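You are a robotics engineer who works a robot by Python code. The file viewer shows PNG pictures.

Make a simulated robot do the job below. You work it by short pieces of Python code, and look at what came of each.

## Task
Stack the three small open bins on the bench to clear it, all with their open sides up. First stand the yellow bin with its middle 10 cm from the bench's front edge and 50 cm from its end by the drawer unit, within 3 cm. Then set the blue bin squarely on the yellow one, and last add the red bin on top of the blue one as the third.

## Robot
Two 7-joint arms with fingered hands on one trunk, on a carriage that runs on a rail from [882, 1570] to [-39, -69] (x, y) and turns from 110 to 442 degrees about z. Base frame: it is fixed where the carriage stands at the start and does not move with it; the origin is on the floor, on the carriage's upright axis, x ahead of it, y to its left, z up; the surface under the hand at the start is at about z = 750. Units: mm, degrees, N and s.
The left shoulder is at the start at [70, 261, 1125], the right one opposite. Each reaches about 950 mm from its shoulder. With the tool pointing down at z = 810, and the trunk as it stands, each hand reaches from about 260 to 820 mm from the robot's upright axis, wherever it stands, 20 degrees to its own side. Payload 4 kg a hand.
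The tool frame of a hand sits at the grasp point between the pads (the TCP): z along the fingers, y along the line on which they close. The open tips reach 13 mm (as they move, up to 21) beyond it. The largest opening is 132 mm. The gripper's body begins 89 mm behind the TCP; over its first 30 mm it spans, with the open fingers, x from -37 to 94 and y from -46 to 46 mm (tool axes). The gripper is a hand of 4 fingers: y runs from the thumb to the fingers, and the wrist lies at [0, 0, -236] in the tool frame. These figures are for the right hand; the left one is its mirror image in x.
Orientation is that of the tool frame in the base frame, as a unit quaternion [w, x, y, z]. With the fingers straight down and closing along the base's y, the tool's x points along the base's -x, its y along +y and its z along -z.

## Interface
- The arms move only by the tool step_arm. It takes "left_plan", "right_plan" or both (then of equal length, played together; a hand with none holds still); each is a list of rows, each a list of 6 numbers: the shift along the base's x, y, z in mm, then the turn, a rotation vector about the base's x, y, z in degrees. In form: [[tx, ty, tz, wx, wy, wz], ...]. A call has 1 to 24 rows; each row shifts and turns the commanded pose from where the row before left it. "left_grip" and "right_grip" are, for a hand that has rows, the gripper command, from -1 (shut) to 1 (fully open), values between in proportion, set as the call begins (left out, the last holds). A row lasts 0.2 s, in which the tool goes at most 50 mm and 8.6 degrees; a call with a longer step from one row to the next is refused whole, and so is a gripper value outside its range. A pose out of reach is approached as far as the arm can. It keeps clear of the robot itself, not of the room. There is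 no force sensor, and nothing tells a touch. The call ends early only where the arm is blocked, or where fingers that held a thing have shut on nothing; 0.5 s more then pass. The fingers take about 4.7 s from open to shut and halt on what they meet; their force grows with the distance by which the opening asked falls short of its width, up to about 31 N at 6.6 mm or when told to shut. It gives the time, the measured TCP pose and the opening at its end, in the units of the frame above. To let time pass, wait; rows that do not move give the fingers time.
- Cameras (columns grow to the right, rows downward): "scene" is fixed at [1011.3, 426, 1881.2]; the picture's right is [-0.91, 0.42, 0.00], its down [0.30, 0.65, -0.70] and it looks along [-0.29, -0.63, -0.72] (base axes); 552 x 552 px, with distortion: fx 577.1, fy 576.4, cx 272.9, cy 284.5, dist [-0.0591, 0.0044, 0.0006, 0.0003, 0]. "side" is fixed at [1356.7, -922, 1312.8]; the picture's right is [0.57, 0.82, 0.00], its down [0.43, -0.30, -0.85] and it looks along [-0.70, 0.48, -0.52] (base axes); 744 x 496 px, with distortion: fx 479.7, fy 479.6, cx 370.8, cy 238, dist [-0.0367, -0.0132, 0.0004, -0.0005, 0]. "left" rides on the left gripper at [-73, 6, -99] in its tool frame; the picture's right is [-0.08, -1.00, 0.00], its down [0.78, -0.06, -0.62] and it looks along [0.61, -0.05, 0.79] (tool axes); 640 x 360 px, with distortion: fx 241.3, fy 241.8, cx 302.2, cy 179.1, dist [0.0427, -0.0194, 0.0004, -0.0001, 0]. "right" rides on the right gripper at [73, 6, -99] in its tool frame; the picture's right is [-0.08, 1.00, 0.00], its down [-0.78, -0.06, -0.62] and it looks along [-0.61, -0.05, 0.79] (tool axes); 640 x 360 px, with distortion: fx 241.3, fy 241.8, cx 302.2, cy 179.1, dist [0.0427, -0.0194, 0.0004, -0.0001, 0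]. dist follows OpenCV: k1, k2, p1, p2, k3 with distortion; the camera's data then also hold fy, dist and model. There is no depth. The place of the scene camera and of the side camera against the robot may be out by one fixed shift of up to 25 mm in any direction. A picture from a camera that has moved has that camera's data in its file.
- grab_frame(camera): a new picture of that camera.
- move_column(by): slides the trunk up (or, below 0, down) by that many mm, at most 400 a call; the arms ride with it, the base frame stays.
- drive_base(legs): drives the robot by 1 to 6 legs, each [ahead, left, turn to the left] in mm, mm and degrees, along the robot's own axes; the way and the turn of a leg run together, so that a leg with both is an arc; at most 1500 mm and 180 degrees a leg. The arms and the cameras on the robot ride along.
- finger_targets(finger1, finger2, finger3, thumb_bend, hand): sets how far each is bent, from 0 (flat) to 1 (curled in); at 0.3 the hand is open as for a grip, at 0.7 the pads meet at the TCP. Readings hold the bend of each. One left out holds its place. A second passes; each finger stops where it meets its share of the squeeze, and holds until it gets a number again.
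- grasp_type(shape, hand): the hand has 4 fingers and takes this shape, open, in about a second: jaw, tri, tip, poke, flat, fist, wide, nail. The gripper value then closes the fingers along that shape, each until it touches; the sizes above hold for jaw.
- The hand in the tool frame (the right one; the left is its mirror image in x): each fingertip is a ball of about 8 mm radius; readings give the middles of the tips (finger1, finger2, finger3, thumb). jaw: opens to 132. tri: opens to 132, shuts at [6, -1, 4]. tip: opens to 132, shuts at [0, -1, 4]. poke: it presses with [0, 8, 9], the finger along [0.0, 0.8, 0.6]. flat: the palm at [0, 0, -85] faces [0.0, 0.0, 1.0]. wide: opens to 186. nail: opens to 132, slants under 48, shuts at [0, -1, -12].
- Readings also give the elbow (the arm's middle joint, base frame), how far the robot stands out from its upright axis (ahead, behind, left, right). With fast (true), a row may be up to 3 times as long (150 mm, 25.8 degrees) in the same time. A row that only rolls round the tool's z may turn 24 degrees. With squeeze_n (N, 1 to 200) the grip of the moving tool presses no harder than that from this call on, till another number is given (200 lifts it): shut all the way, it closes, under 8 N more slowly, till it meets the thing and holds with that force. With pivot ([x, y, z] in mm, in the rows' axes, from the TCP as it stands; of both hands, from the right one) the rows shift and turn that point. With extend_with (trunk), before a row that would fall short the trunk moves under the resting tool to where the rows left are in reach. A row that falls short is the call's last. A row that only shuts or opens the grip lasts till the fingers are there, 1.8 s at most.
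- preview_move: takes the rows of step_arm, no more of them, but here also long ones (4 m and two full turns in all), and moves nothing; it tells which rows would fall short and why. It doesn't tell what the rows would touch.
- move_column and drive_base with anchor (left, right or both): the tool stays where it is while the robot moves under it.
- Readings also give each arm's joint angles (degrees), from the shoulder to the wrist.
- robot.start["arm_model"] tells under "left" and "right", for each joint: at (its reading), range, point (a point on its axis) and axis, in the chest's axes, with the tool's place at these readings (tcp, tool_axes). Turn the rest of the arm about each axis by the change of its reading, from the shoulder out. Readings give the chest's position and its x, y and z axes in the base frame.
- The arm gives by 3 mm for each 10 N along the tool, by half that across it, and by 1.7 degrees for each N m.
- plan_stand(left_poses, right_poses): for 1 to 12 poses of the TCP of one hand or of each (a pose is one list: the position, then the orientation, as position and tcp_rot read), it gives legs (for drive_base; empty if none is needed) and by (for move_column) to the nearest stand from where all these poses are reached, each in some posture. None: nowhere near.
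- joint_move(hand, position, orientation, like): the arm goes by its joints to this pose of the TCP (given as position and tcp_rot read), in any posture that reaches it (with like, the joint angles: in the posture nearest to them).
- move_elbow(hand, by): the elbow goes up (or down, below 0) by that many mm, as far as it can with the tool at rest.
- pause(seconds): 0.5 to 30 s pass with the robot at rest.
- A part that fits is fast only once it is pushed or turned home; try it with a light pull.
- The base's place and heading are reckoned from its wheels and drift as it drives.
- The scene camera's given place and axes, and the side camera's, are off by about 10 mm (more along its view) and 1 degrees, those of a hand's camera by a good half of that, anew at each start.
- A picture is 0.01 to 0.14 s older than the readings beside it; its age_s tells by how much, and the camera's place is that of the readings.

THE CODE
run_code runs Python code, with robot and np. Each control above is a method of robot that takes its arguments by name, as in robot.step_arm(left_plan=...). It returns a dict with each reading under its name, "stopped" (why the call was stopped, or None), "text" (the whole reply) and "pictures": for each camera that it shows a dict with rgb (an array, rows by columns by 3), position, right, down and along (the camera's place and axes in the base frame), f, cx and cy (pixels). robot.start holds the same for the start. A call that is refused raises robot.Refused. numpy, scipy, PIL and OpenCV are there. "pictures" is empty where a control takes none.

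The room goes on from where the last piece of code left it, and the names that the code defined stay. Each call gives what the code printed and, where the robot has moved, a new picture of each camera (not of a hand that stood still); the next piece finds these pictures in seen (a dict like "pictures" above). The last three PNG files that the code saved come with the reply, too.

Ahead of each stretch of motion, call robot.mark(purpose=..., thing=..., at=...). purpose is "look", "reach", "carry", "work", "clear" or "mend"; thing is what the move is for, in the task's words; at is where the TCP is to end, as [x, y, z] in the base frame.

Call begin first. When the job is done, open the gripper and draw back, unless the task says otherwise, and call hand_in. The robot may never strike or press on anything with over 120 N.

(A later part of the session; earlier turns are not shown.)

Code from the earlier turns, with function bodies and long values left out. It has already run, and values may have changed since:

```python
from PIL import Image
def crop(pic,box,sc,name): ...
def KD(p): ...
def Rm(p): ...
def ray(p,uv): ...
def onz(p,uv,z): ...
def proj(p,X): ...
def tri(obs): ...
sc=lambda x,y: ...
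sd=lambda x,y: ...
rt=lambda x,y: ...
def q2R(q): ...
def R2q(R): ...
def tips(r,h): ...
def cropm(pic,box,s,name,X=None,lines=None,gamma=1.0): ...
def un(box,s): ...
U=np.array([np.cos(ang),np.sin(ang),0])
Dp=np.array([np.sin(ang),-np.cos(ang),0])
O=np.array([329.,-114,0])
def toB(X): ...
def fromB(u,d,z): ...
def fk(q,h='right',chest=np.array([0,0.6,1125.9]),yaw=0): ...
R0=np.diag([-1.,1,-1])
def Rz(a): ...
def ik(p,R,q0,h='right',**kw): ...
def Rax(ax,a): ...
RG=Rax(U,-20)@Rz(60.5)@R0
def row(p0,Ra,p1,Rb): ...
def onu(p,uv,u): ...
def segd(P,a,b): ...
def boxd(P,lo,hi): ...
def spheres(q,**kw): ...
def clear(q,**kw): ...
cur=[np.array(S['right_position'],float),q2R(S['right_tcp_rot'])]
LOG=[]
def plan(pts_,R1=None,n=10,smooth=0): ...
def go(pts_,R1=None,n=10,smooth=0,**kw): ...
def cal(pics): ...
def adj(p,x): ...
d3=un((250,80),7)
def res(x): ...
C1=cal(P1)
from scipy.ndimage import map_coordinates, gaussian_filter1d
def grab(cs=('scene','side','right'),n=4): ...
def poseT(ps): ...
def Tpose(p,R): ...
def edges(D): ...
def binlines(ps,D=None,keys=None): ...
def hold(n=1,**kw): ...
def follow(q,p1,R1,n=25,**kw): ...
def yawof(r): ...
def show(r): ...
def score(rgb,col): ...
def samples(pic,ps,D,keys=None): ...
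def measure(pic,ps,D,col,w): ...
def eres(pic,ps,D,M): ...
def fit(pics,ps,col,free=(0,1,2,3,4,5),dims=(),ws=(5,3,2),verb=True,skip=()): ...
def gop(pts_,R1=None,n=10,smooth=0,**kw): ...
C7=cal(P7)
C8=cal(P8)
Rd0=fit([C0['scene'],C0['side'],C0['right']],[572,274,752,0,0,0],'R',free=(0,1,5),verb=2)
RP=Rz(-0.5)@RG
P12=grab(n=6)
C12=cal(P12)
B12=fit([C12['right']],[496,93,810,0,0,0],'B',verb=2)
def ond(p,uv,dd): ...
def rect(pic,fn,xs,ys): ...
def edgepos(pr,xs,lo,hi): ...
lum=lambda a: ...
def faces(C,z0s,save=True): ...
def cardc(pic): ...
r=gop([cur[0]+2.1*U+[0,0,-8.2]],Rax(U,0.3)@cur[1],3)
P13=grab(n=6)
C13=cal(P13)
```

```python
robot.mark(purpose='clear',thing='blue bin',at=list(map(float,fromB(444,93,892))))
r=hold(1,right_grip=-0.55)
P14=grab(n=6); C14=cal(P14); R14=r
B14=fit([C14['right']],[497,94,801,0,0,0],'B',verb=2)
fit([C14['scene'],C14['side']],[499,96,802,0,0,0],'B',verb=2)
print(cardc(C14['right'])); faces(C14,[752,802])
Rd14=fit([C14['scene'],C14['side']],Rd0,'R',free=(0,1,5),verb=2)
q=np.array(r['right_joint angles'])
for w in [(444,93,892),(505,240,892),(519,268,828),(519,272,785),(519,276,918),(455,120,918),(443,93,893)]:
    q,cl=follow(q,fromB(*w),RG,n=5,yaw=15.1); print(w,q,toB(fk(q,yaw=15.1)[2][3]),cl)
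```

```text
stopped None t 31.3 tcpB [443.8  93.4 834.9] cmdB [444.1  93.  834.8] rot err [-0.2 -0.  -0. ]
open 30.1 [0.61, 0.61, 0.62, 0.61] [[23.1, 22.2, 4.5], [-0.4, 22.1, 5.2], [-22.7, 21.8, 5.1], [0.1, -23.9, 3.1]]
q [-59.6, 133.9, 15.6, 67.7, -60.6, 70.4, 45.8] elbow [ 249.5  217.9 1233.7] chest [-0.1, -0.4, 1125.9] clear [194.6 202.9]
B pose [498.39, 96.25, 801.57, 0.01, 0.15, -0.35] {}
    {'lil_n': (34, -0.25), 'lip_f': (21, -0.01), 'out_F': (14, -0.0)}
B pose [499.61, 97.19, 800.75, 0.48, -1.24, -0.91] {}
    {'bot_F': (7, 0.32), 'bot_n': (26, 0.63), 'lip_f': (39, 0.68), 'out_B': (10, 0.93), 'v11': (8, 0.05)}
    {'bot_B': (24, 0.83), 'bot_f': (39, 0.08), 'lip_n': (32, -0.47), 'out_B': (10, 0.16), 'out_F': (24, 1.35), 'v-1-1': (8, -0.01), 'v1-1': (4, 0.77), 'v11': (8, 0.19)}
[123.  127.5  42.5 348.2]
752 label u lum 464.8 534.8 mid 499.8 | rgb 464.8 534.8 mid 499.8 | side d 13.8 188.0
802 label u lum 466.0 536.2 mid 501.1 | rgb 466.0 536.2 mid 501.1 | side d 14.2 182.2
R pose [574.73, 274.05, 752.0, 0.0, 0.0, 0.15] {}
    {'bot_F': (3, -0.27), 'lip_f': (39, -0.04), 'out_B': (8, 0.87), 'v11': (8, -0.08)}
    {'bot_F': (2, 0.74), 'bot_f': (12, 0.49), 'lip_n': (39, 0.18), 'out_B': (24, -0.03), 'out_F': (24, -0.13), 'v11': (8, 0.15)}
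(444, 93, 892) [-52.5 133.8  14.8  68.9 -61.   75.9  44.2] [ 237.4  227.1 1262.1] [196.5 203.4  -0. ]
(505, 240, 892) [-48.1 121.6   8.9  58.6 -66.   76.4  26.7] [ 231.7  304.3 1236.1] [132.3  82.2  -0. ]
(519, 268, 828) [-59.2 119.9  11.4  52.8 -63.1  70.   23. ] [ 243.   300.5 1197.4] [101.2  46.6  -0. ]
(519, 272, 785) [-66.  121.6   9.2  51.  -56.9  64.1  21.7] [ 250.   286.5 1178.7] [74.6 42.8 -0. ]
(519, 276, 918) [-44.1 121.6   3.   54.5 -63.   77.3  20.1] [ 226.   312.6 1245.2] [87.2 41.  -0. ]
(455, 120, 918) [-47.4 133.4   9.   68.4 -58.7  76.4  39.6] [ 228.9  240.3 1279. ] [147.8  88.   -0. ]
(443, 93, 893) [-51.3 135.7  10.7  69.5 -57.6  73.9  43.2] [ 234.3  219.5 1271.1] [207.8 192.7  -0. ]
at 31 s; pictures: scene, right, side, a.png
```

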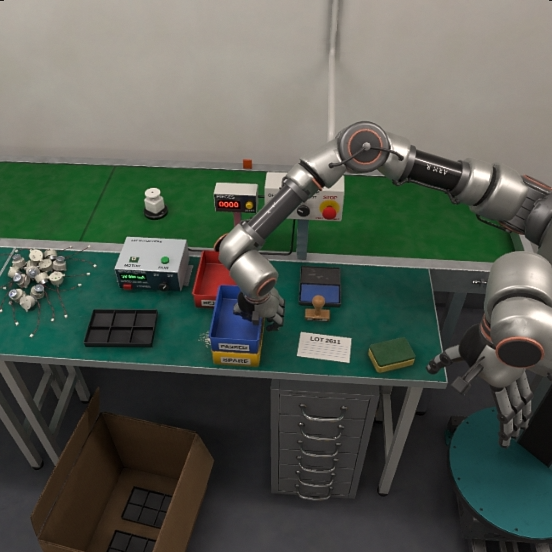

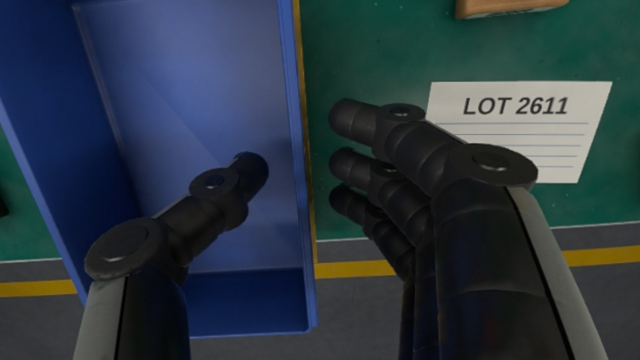

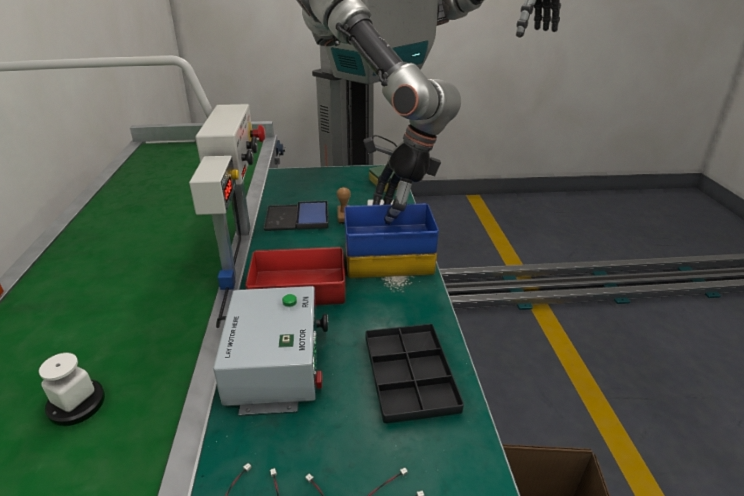

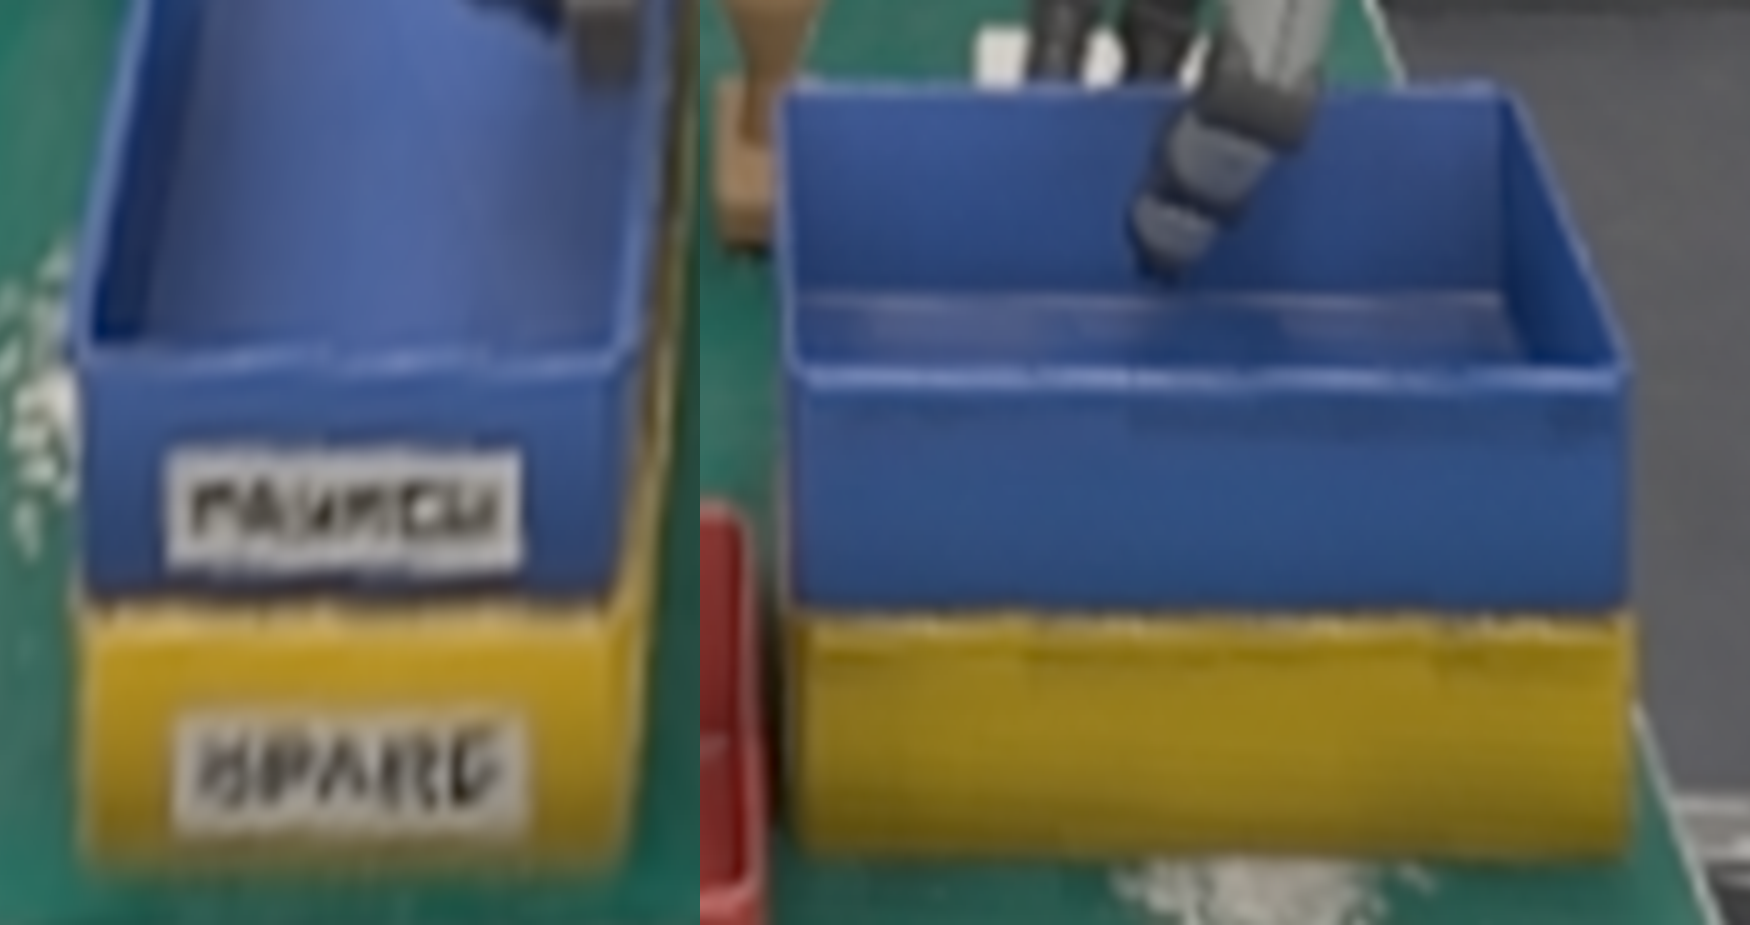

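```python
def totool(r,X): return q2R(r['right_tcp_rot']).T@(X-np.array(r['right_position']))
for uv in [(735,315),(765,228),(700,290),(630,340),(580,490)]:
    print(uv,totool(LOG[0],onu(C1['side'],d3(*uv),121+5)))
Rt=q2R(R14['right_tcp_rot']); pt=np.array(R14['right_position'])
L=[(pt+Rt@[x,0,0],pt+Rt@[x,0,-150]) for x in (-40,-60)]+[(pt+Rt@[-70,0,z],pt+Rt@[0,0,z]) for z in (-80,-100,-120)]
cropm(C14['side'],(350,110,460,230),9,'a.png',lines=L,gamma=.6)
cropm(C14['scene'],(225,265,300,345),12,'b.png',lines=L,gamma=.6)
```

```text
(735, 315) [ -57.7   -5.8 -104. ]
(765, 228) [ -57.3   -6.  -137.3]
(700, 290) [ -42.8   -5.8 -108.7]
(630, 340) [-25.   -5.7 -83.3]
(580, 490) [-25.7  -5.5 -23.7]
at 31 s; pictures: a.png, b.png
```

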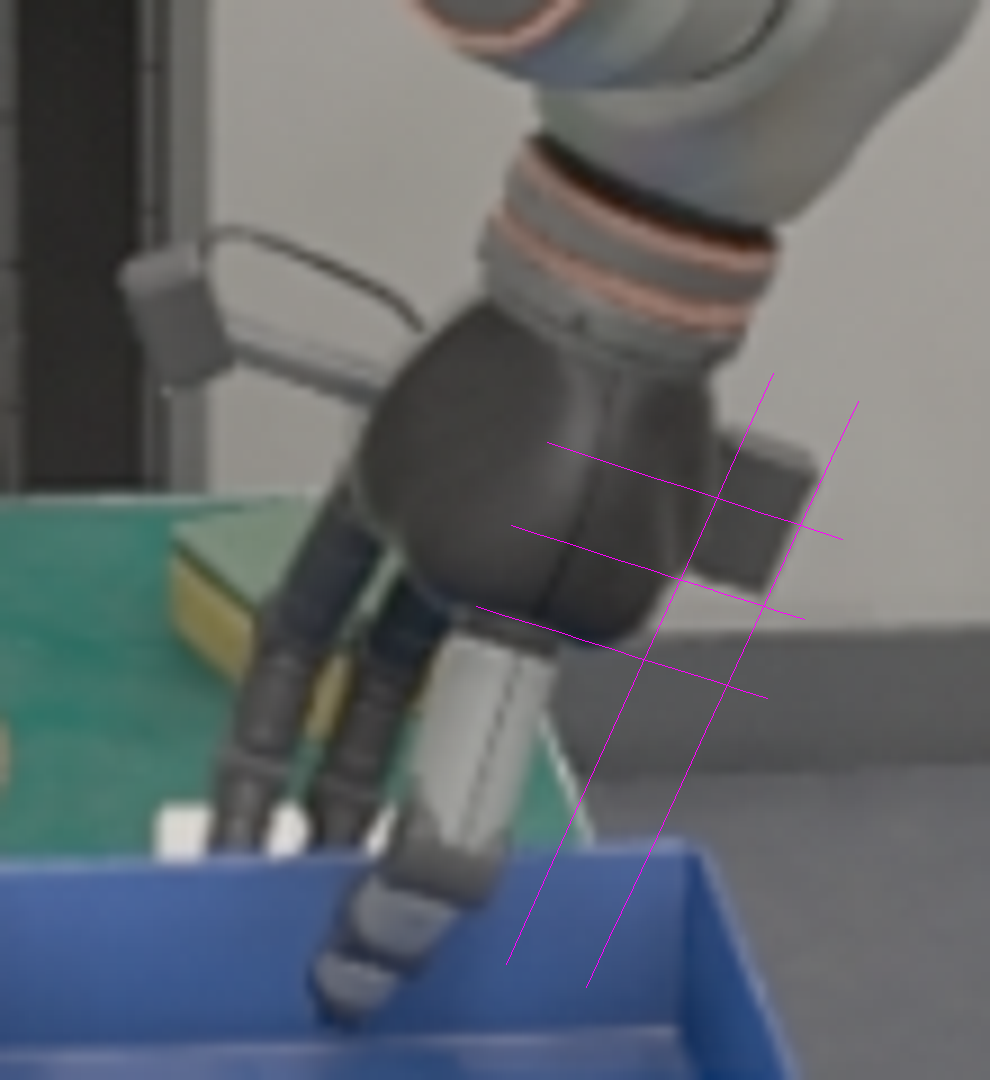

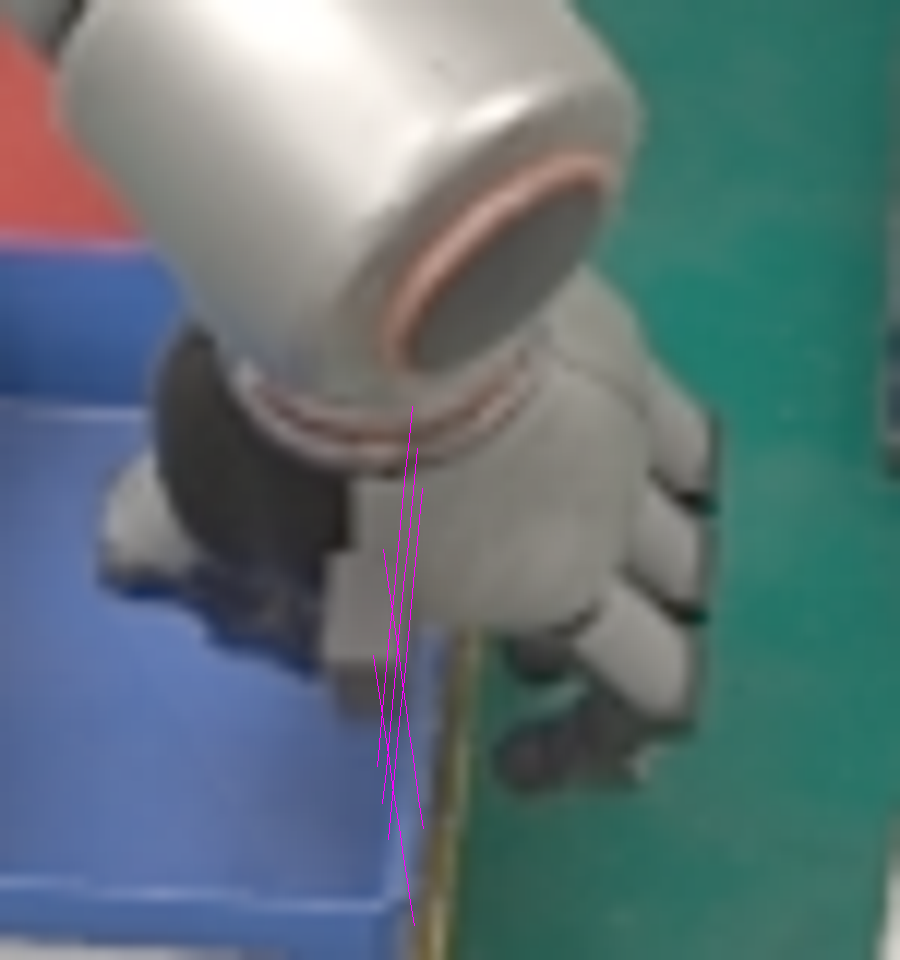

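```python
RR=Rax(U,-13)@Rz(60.5)@R0
q=np.array(r['right_joint angles'])
WR=[(444,93,895),(505,250,895),(520,270,850),(520,273,786),(520,277,918),(455,120,918),(443,93,893)]
for w in WR:
    q,cl=follow(q,fromB(*w),RR,n=5,yaw=15.1); print(w,q,toB(fk(q,yaw=15.1)[2][3]),cl)
p,R=cur; rows=[]
for w in WR: rows.append(row(p,R,fromB(*w),RR)); p=fromB(*w);R=RR
print(robot.preview_move(right_plan=rows)['text'])
```

```text
(444, 93, 895) [-49.3 128.8  15.7  71.3 -60.8  73.1  42.8] [ 234.   260.3 1259.8] [178.1 193.   -0. ]
(505, 250, 895) [-43.3 116.1   9.6  59.1 -65.9  76.   23.3] [ 222.   338.6 1227.4] [108.3  58.5  -0. ]
(520, 270, 850) [-52.9 115.4  11.9  53.5 -62.4  71.2  19. ] [ 231.9  331.  1201.5] [90.  29.6 -0. ]
(520, 273, 786) [-64.8 115.9  15.   51.  -57.8  64.2  18. ] [ 241.9  318.1 1170.9] [46.7 27.2 -0. ]
(520, 277, 918) [-42.1 115.4   9.5  53.6 -65.7  79.   17.8] [ 219.9  343.4 1227.5] [62.9 24.7 -0. ]
(455, 120, 918) [-45.3 126.4  14.5  70.  -62.2  76.2  39.4] [ 228.   280.9 1264. ] [116.4  73.1  -0. ]
(443, 93, 893) [-49.5 128.6  16.   71.5 -61.1  73.   43.1] [ 234.3  261.1 1258.6] [169.6 176.8  -0. ]
every row is in reach
right fingertips at the last pose, as now bent (base frame): [[638.0, -422.0, 894.0], [649.0, -403.0, 888.0], [660.0, -383.0, 883.0], [690.0, -425.0, 890.0]]
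at 31 s; pictures: scene, side
```

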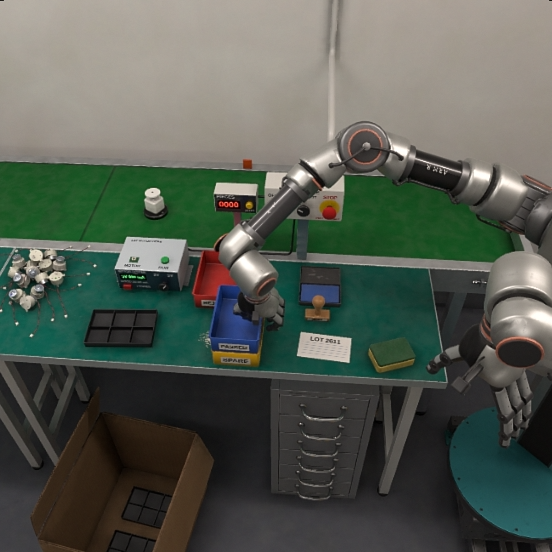

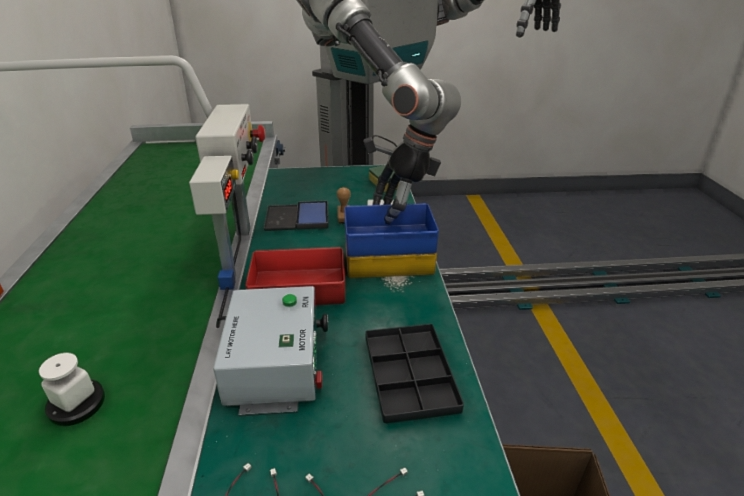

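```python
robot.mark(purpose='reach',thing='red bin',at=list(map(float,fromB(520,273,786))))
r=gop([fromB(444,93,895),fromB(505,250,895),fromB(520,271,855),fromB(520,272,828)],RR,16,smooth=18)
P15=grab(n=6); C15=cal(P15); R15=r
Rd15=fit([C15['right']],[574,273,751,0,0,0],'R',free=(0,1,2,5),verb=2)
faces(C15,[752,802])
cropm(C15['right'],(0,0,640,360),2,'b.png',lines=binlines(Rd15),gamma=.6)
```

```text
stopped None t 34.8 tcpB [522.  271.7 827.8] cmdB [520. 272. 828.] rot err [ 0.2  0.  -0.2]
open 30.8 [0.61, 0.61, 0.61, 0.61] [[23.1, 22.2, 4.5], [-0.4, 22.7, 5.8], [-23.8, 22.4, 5.3], [0.1, -23.9, 3.1]]
q [-56.9, 115.9, 12.1, 52.3, -59.7, 68.7, 18.3] elbow [ 236.7  324.3 1190.5] chest [-0.1, -0.2, 1124.7] clear [75.5 28.4]
R pose [572.39, 273.24, 751.28, 0.0, 0.0, 0.08] {}
    {'lil_n': (35, 0.02), 'lip_f': (28, 0.01), 'lip_n': (35, 0.01), 'out_F': (20, 0.1)}
752 label u lum 464.8 534.8 mid 499.8 | rgb 464.8 534.8 mid 499.8 | side d 13.8 188.0
802 label u lum 466.0 536.2 mid 501.1 | rgb 466.0 536.2 mid 501.1 | side d 14.2 182.2
at 35 s; pictures: scene, right, side, a.png, b.png
```

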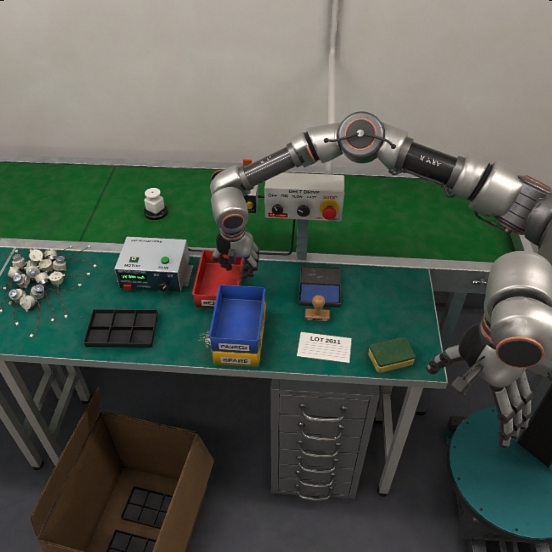

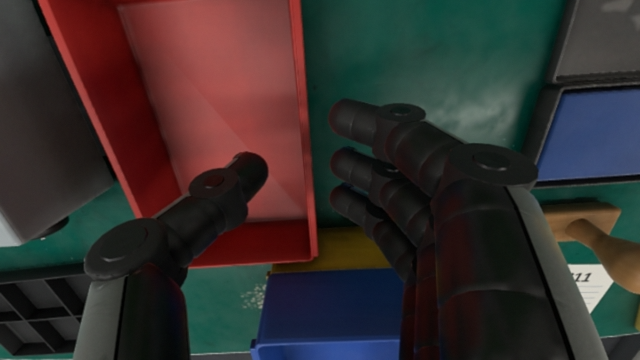

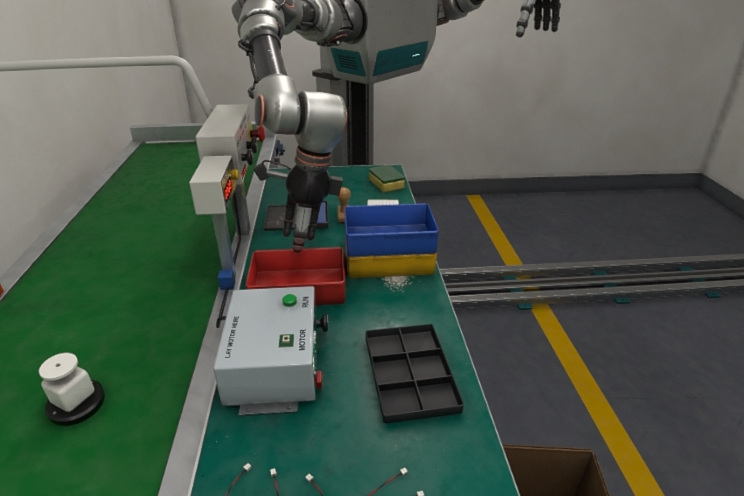

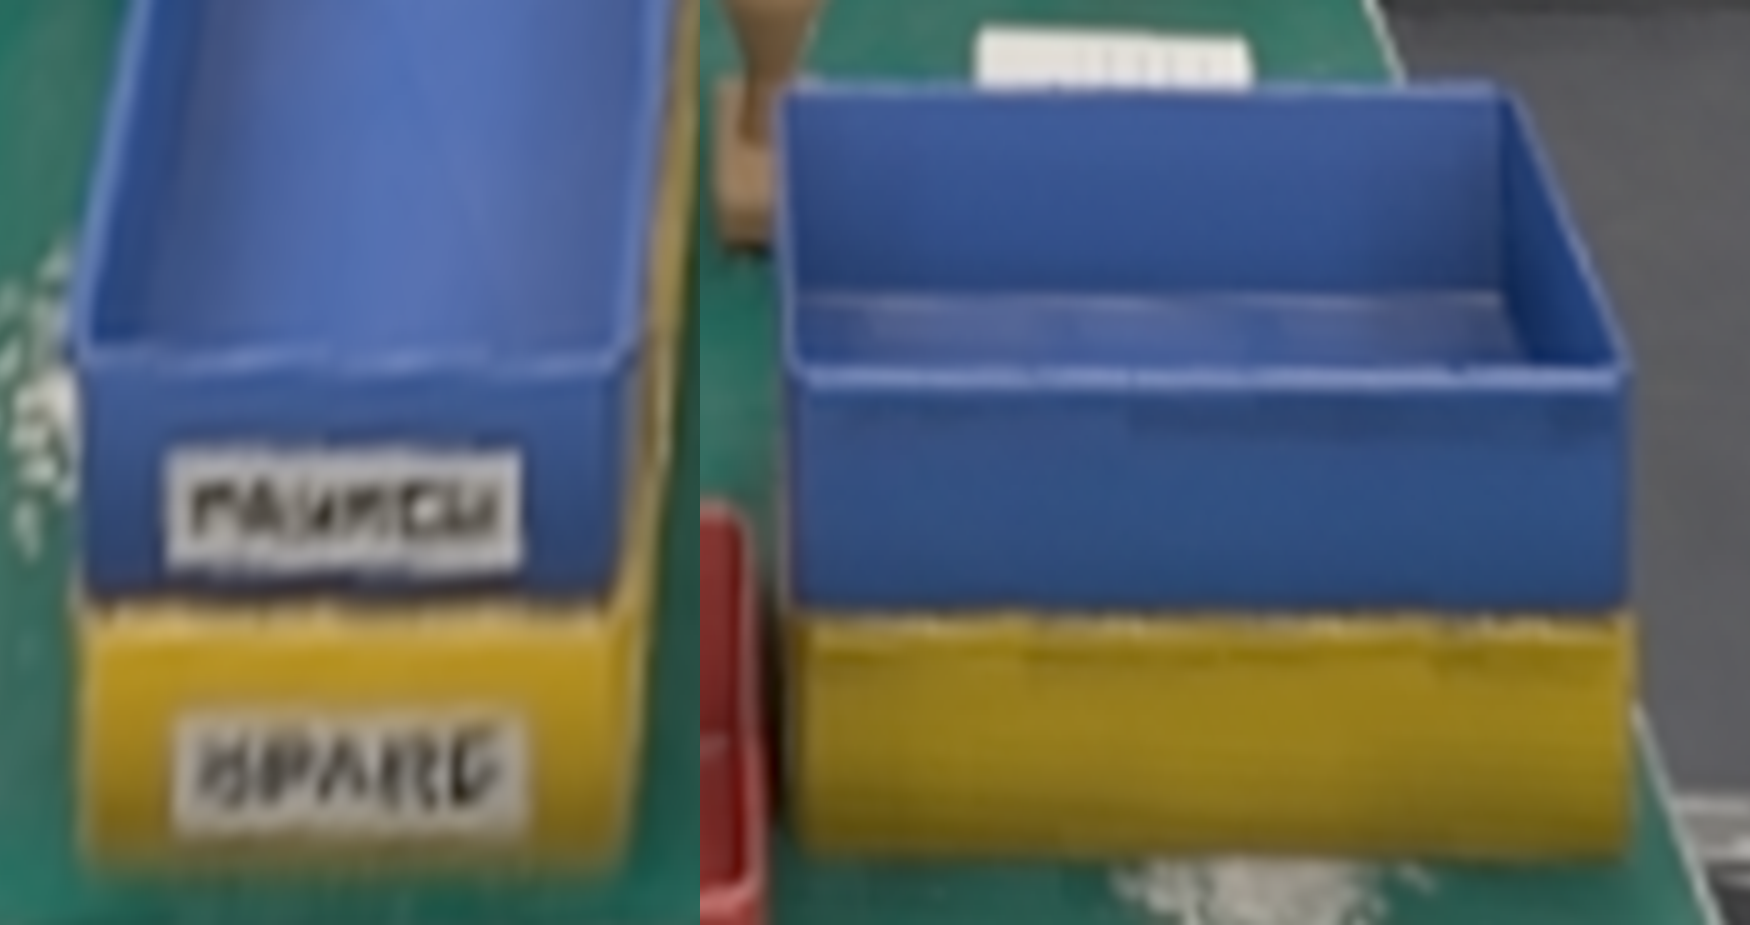

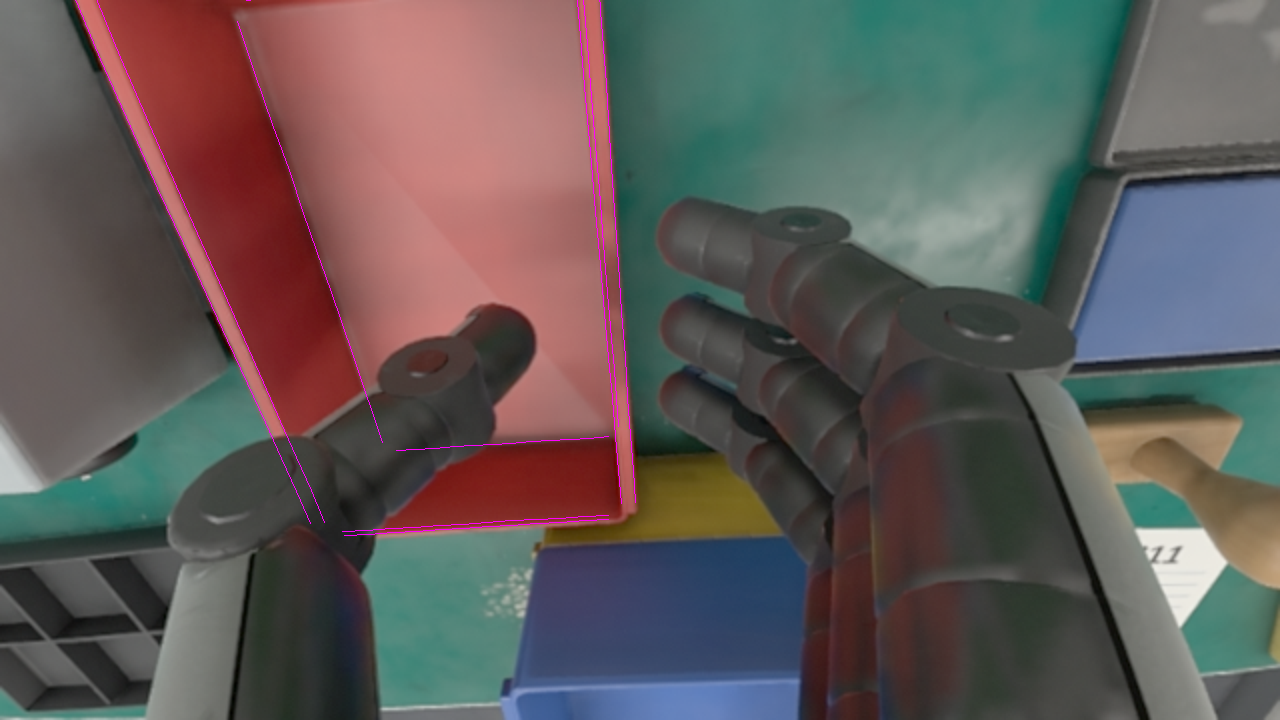

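```python
r=gop([fromB(517,273,786)],RR,5)
P16=grab(); C16=cal(P16); R16=r
Rd16=fit([C16['right']],Rd15,'R',free=(0,1,2,5),verb=2)
off=Rd16[:2]-toB(r['right_position'])[:2]; print(off)
if abs(off[0]-54.4)<3 and abs(off[1])<6 and abs(Rd16[5])<2:
    r=hold(1,right_grip=-1); P17=grab(); C17=cal(P17); R17=r
    Rd17=fit([C17['right']],Rd16,'R',verb=2)
```

```text
stopped None t 36.2 tcpB [517.7 272.5 785.8] cmdB [517. 273. 786.] rot err [ 0.2  0.  -0.2]
open 30.8 [0.61, 0.61, 0.61, 0.61] [[23.1, 22.2, 4.5], [-0.4, 22.7, 5.8], [-23.8, 22.4, 5.3], [0.1, -23.9, 3.1]]
q [-64.2, 115.4, 15.3, 51.8, -58.7, 64.5, 18.7] elbow [ 242.8  319.  1170.8] chest [0.2, -0.1, 1125.0] clear [46.3 27.8]
R pose [572.48, 271.86, 750.32, 0.0, 0.0, 0.01] {}
    {'lil_n': (34, -0.04), 'lip_f': (17, 0.0), 'out_F': (15, -0.26)}
[54.8 -0.6]
stopped None t 38.3 tcpB [517.5 272.7 785.6] cmdB [517. 273. 786.] rot err [ 0.2  0.  -0.2]
open 0.0 [0.71, 0.71, 0.71, 0.69] [[21.9, 4.6, 4.6], [0.2, 4.2, 3.9], [-22.3, 5.8, 5.2], [0.5, -8.8, 2.3]]
q [-64.2, 115.4, 15.3, 51.8, -58.6, 64.6, 18.7] elbow [ 242.8  319.  1170.8] chest [0.1, -0.1, 1125.0] clear [46.2 27.9]
R pose [570.44, 275.29, 753.28, 0.21, 1.25, 0.77] {}
    {'lil_n': (24, -0.06), 'lip_f': (22, -0.0), 'out_F': (12, 0.03)}
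at 38 s; pictures: scene, right, side
```

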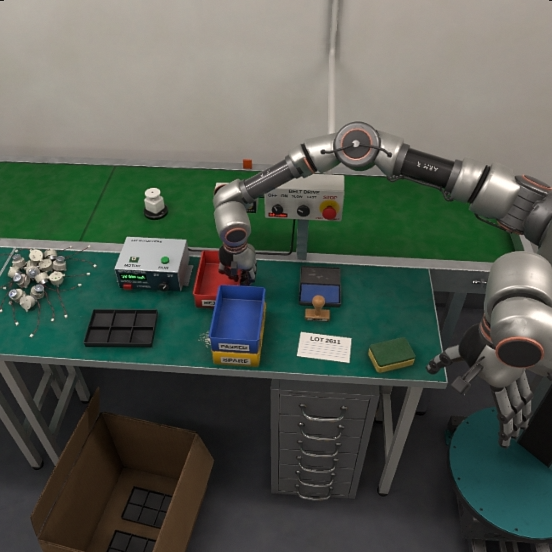

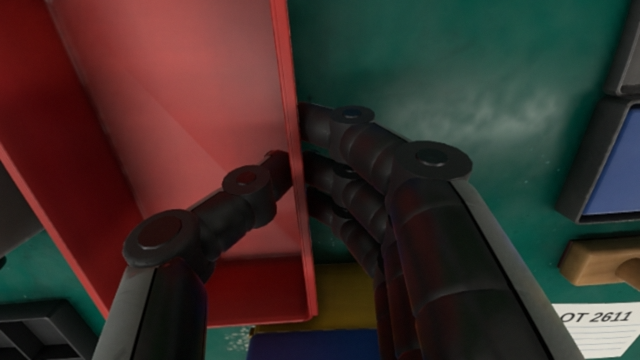

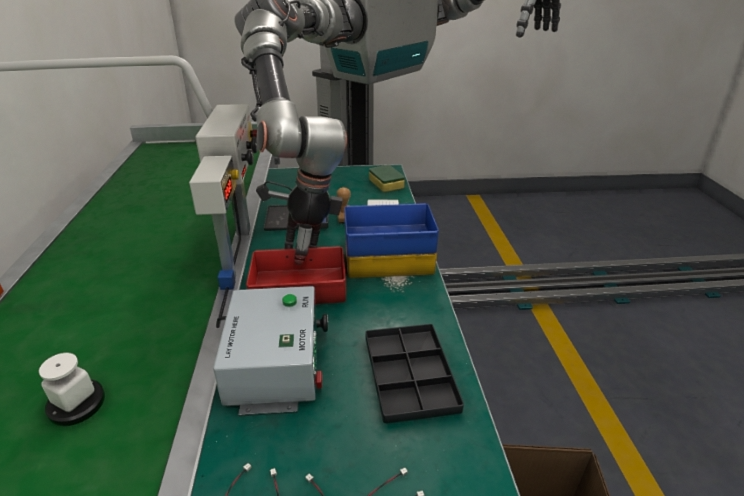

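```python
robot.mark(purpose='carry',thing='red bin',at=list(map(float,fromB(443,93,885))))
r=gop([fromB(518,277,805),fromB(518,277,917),fromB(452,115,917),fromB(443,93,894)],Rz(-0.7)@RR,18,smooth=18)
P18=grab(n=6); C18=cal(P18); R18=r
Rd18=fit([C18['right']],[497,94,860,0,0,0],'R',verb=2)
fit([C18['scene'],C18['side']],[499,96,860,0,0,0],'R',verb=2)
print(cardc(C18['right'])); faces(C18,[752,802,860])
cropm(C18['right'],(0,0,420,360),3,'b.png',lines=binlines(Rd18),gamma=.6)
```

```text
stopped None t 42.2 tcpB [442.6  90.8 894. ] cmdB [443.  93. 894.] rot err [0.3 0.1 0.1]
open 0.0 [0.71, 0.71, 0.71, 0.69] [[21.9, 4.6, 4.6], [0.2, 4.2, 3.9], [-22.3, 5.8, 5.2], [0.5, -8.8, 2.3]]
q [-49.8, 128.2, 17.1, 71.3, -61.5, 73.7, 43.8] elbow [ 237.1  259.6 1255.5] chest [0.2, 0.1, 1125.2] clear [173.5 193.9]
R pose [497.97, 92.03, 860.22, 0.15, -0.76, 0.66] {}
    {'lil_n': (26, -0.01), 'lip_f': (22, 0.01), 'lip_n': (1, -0.23), 'out_F': (13, 0.07)}
R pose [500.35, 92.65, 860.36, -0.5, -1.98, 0.41] {}
    {'bot_F': (18, -0.24), 'bot_n': (9, 0.24), 'lil_n': (21, 0.18), 'lip_f': (39, 1.52), 'lip_n': (22, 0.07), 'out_B': (12, 0.14), 'v-11': (1, 1.14), 'v11': (8, -0.04)}
    {'bot_B': (24, -0.04), 'bot_f': (39, 0.09), 'lip_n': (33, -0.11), 'out_B': (2, -0.91), 'out_F': (24, -0.04), 'v-1-1': (8, 1.18), 'v11': (8, 0.66)}
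[122.  126.2  45.2 348.8]
752 label u lum 464.8 534.8 mid 499.8 | rgb 464.8 534.8 mid 499.8 | side d 13.8 179.2
802 label u lum 466.0 536.2 mid 501.1 | rgb 466.0 536.2 mid 501.1 | side d 14.2 182.2
860 label u lum 464.4 535.0 mid 499.7 | rgb 464.4 535.0 mid 499.7 | side d 9.4 179.4
at 42 s; pictures: scene, right, side, a.png, b.png
```

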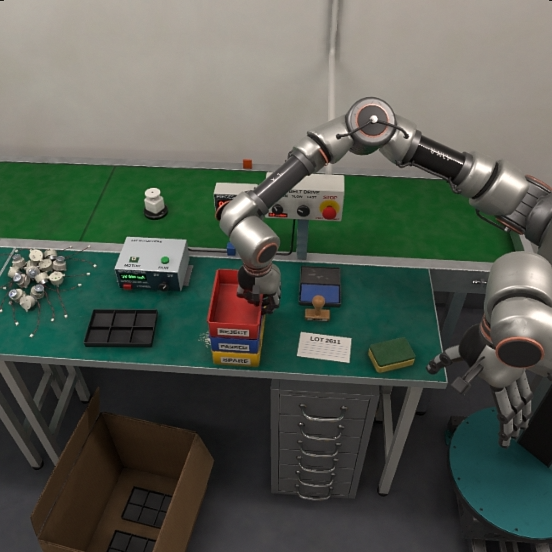

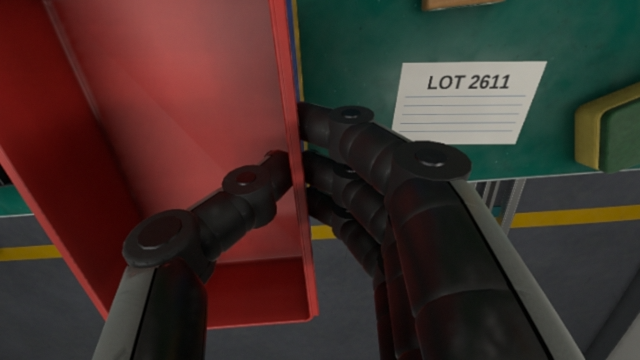

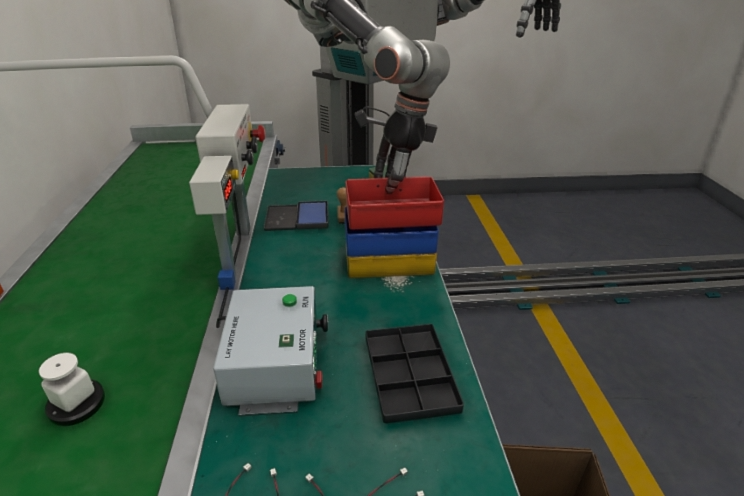

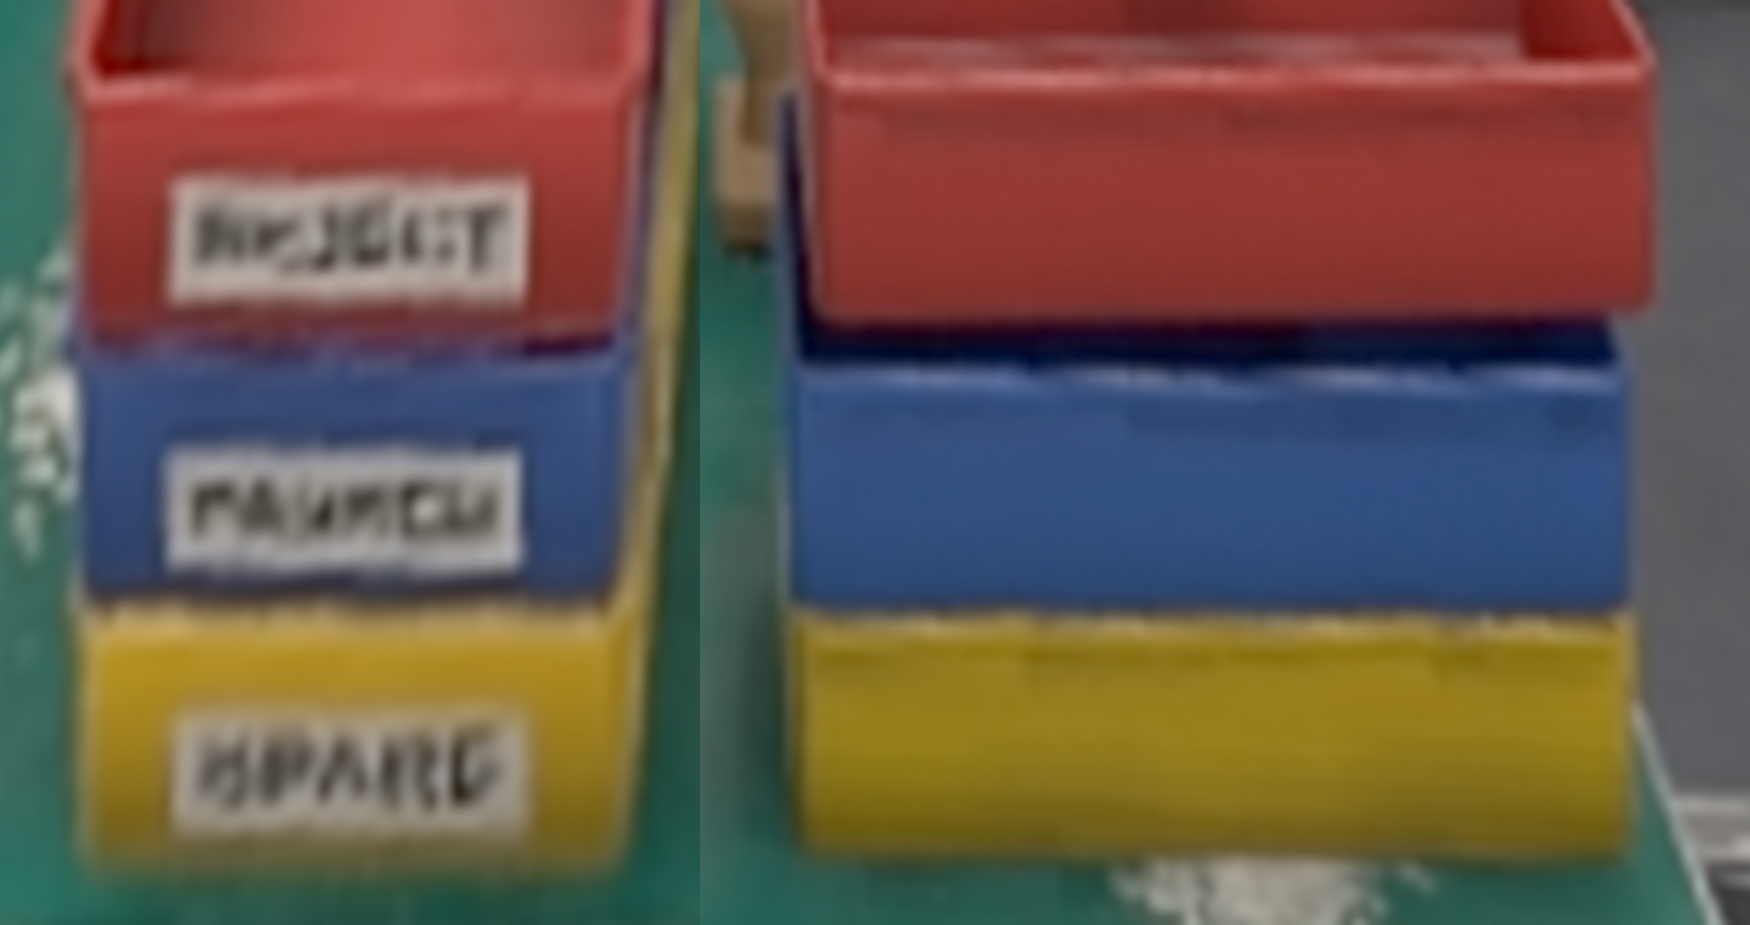

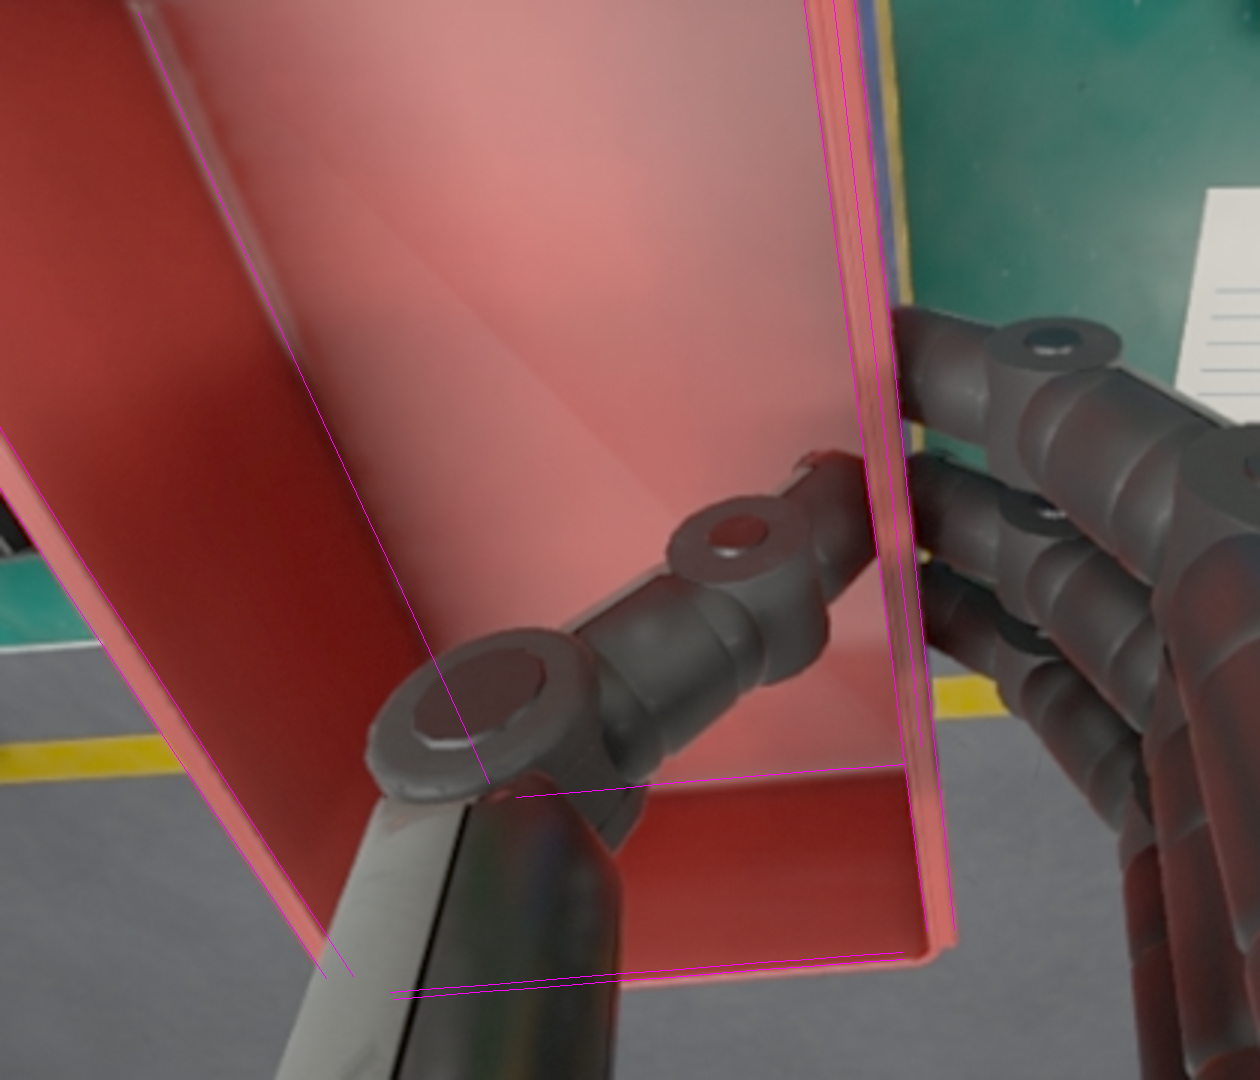

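```python
r=gop([cur[0]+2.2*Dp+[0,0,-8.7]],Rz(-0.7)@Rax(-Dp,0.4)@cur[1],3)
P19=grab(n=6); C19=cal(P19); R19=r
Rd19=fit([C19['right']],[498,95,852,0,0,0],'R',verb=2)
fit([C19['scene'],C19['side']],[500,96,852,0,0,0],'R',verb=2)
print(cardc(C19['right'])); faces(C19,[752,802,852])
```

```text
stopped None t 43.3 tcpB [441.7  95.7 885.2] cmdB [443.   95.2 885.3] rot err [ 0.1 -0.2  0.2]
open 0.0 [0.71, 0.71, 0.71, 0.69] [[23.1, 4.5, 4.0], [0.2, 4.2, 3.9], [-22.3, 5.8, 5.2], [0.5, -8.8, 2.3]]
q [-50.7, 128.0, 16.9, 71.1, -61.3, 72.9, 44.0] elbow [ 238.2  262.4 1250.1] chest [-0.1, -0.0, 1125.2] clear [170.7 189.6]
R pose [499.53, 94.75, 852.7, -0.06, -0.5, 0.21] {}
    {'lil_n': (25, -0.08), 'lip_f': (22, 0.0), 'out_F': (14, 0.07)}
R pose [499.99, 95.72, 851.02, -0.72, -0.95, 0.51] {}
    {'bot_F': (7, 1.21), 'bot_n': (30, 0.26), 'lip_f': (39, 1.39), 'out_B': (10, -0.25), 'v11': (8, -0.31)}
    {'bot_B': (23, 0.89), 'bot_f': (39, -0.06), 'lip_n': (32, -0.04), 'out_B': (2, -1.08), 'out_F': (24, -0.05), 'v-1-1': (8, 0.36), 'v11': (8, 1.18)}
[121.  125.2  44.  349.2]
752 label u lum 464.8 534.8 mid 499.8 | rgb 464.6 534.8 mid 499.7 | side d 13.8 179.2
802 label u lum 466.0 536.0 mid 501.0 | rgb 466.0 536.0 mid 501.0 | side d 14.2 182.2
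852 label u lum 464.6 535.2 mid 499.9 | rgb 464.6 535.2 mid 499.9 | side d 13.2 180.8
at 43 s; pictures: scene, right, side, a.png
```

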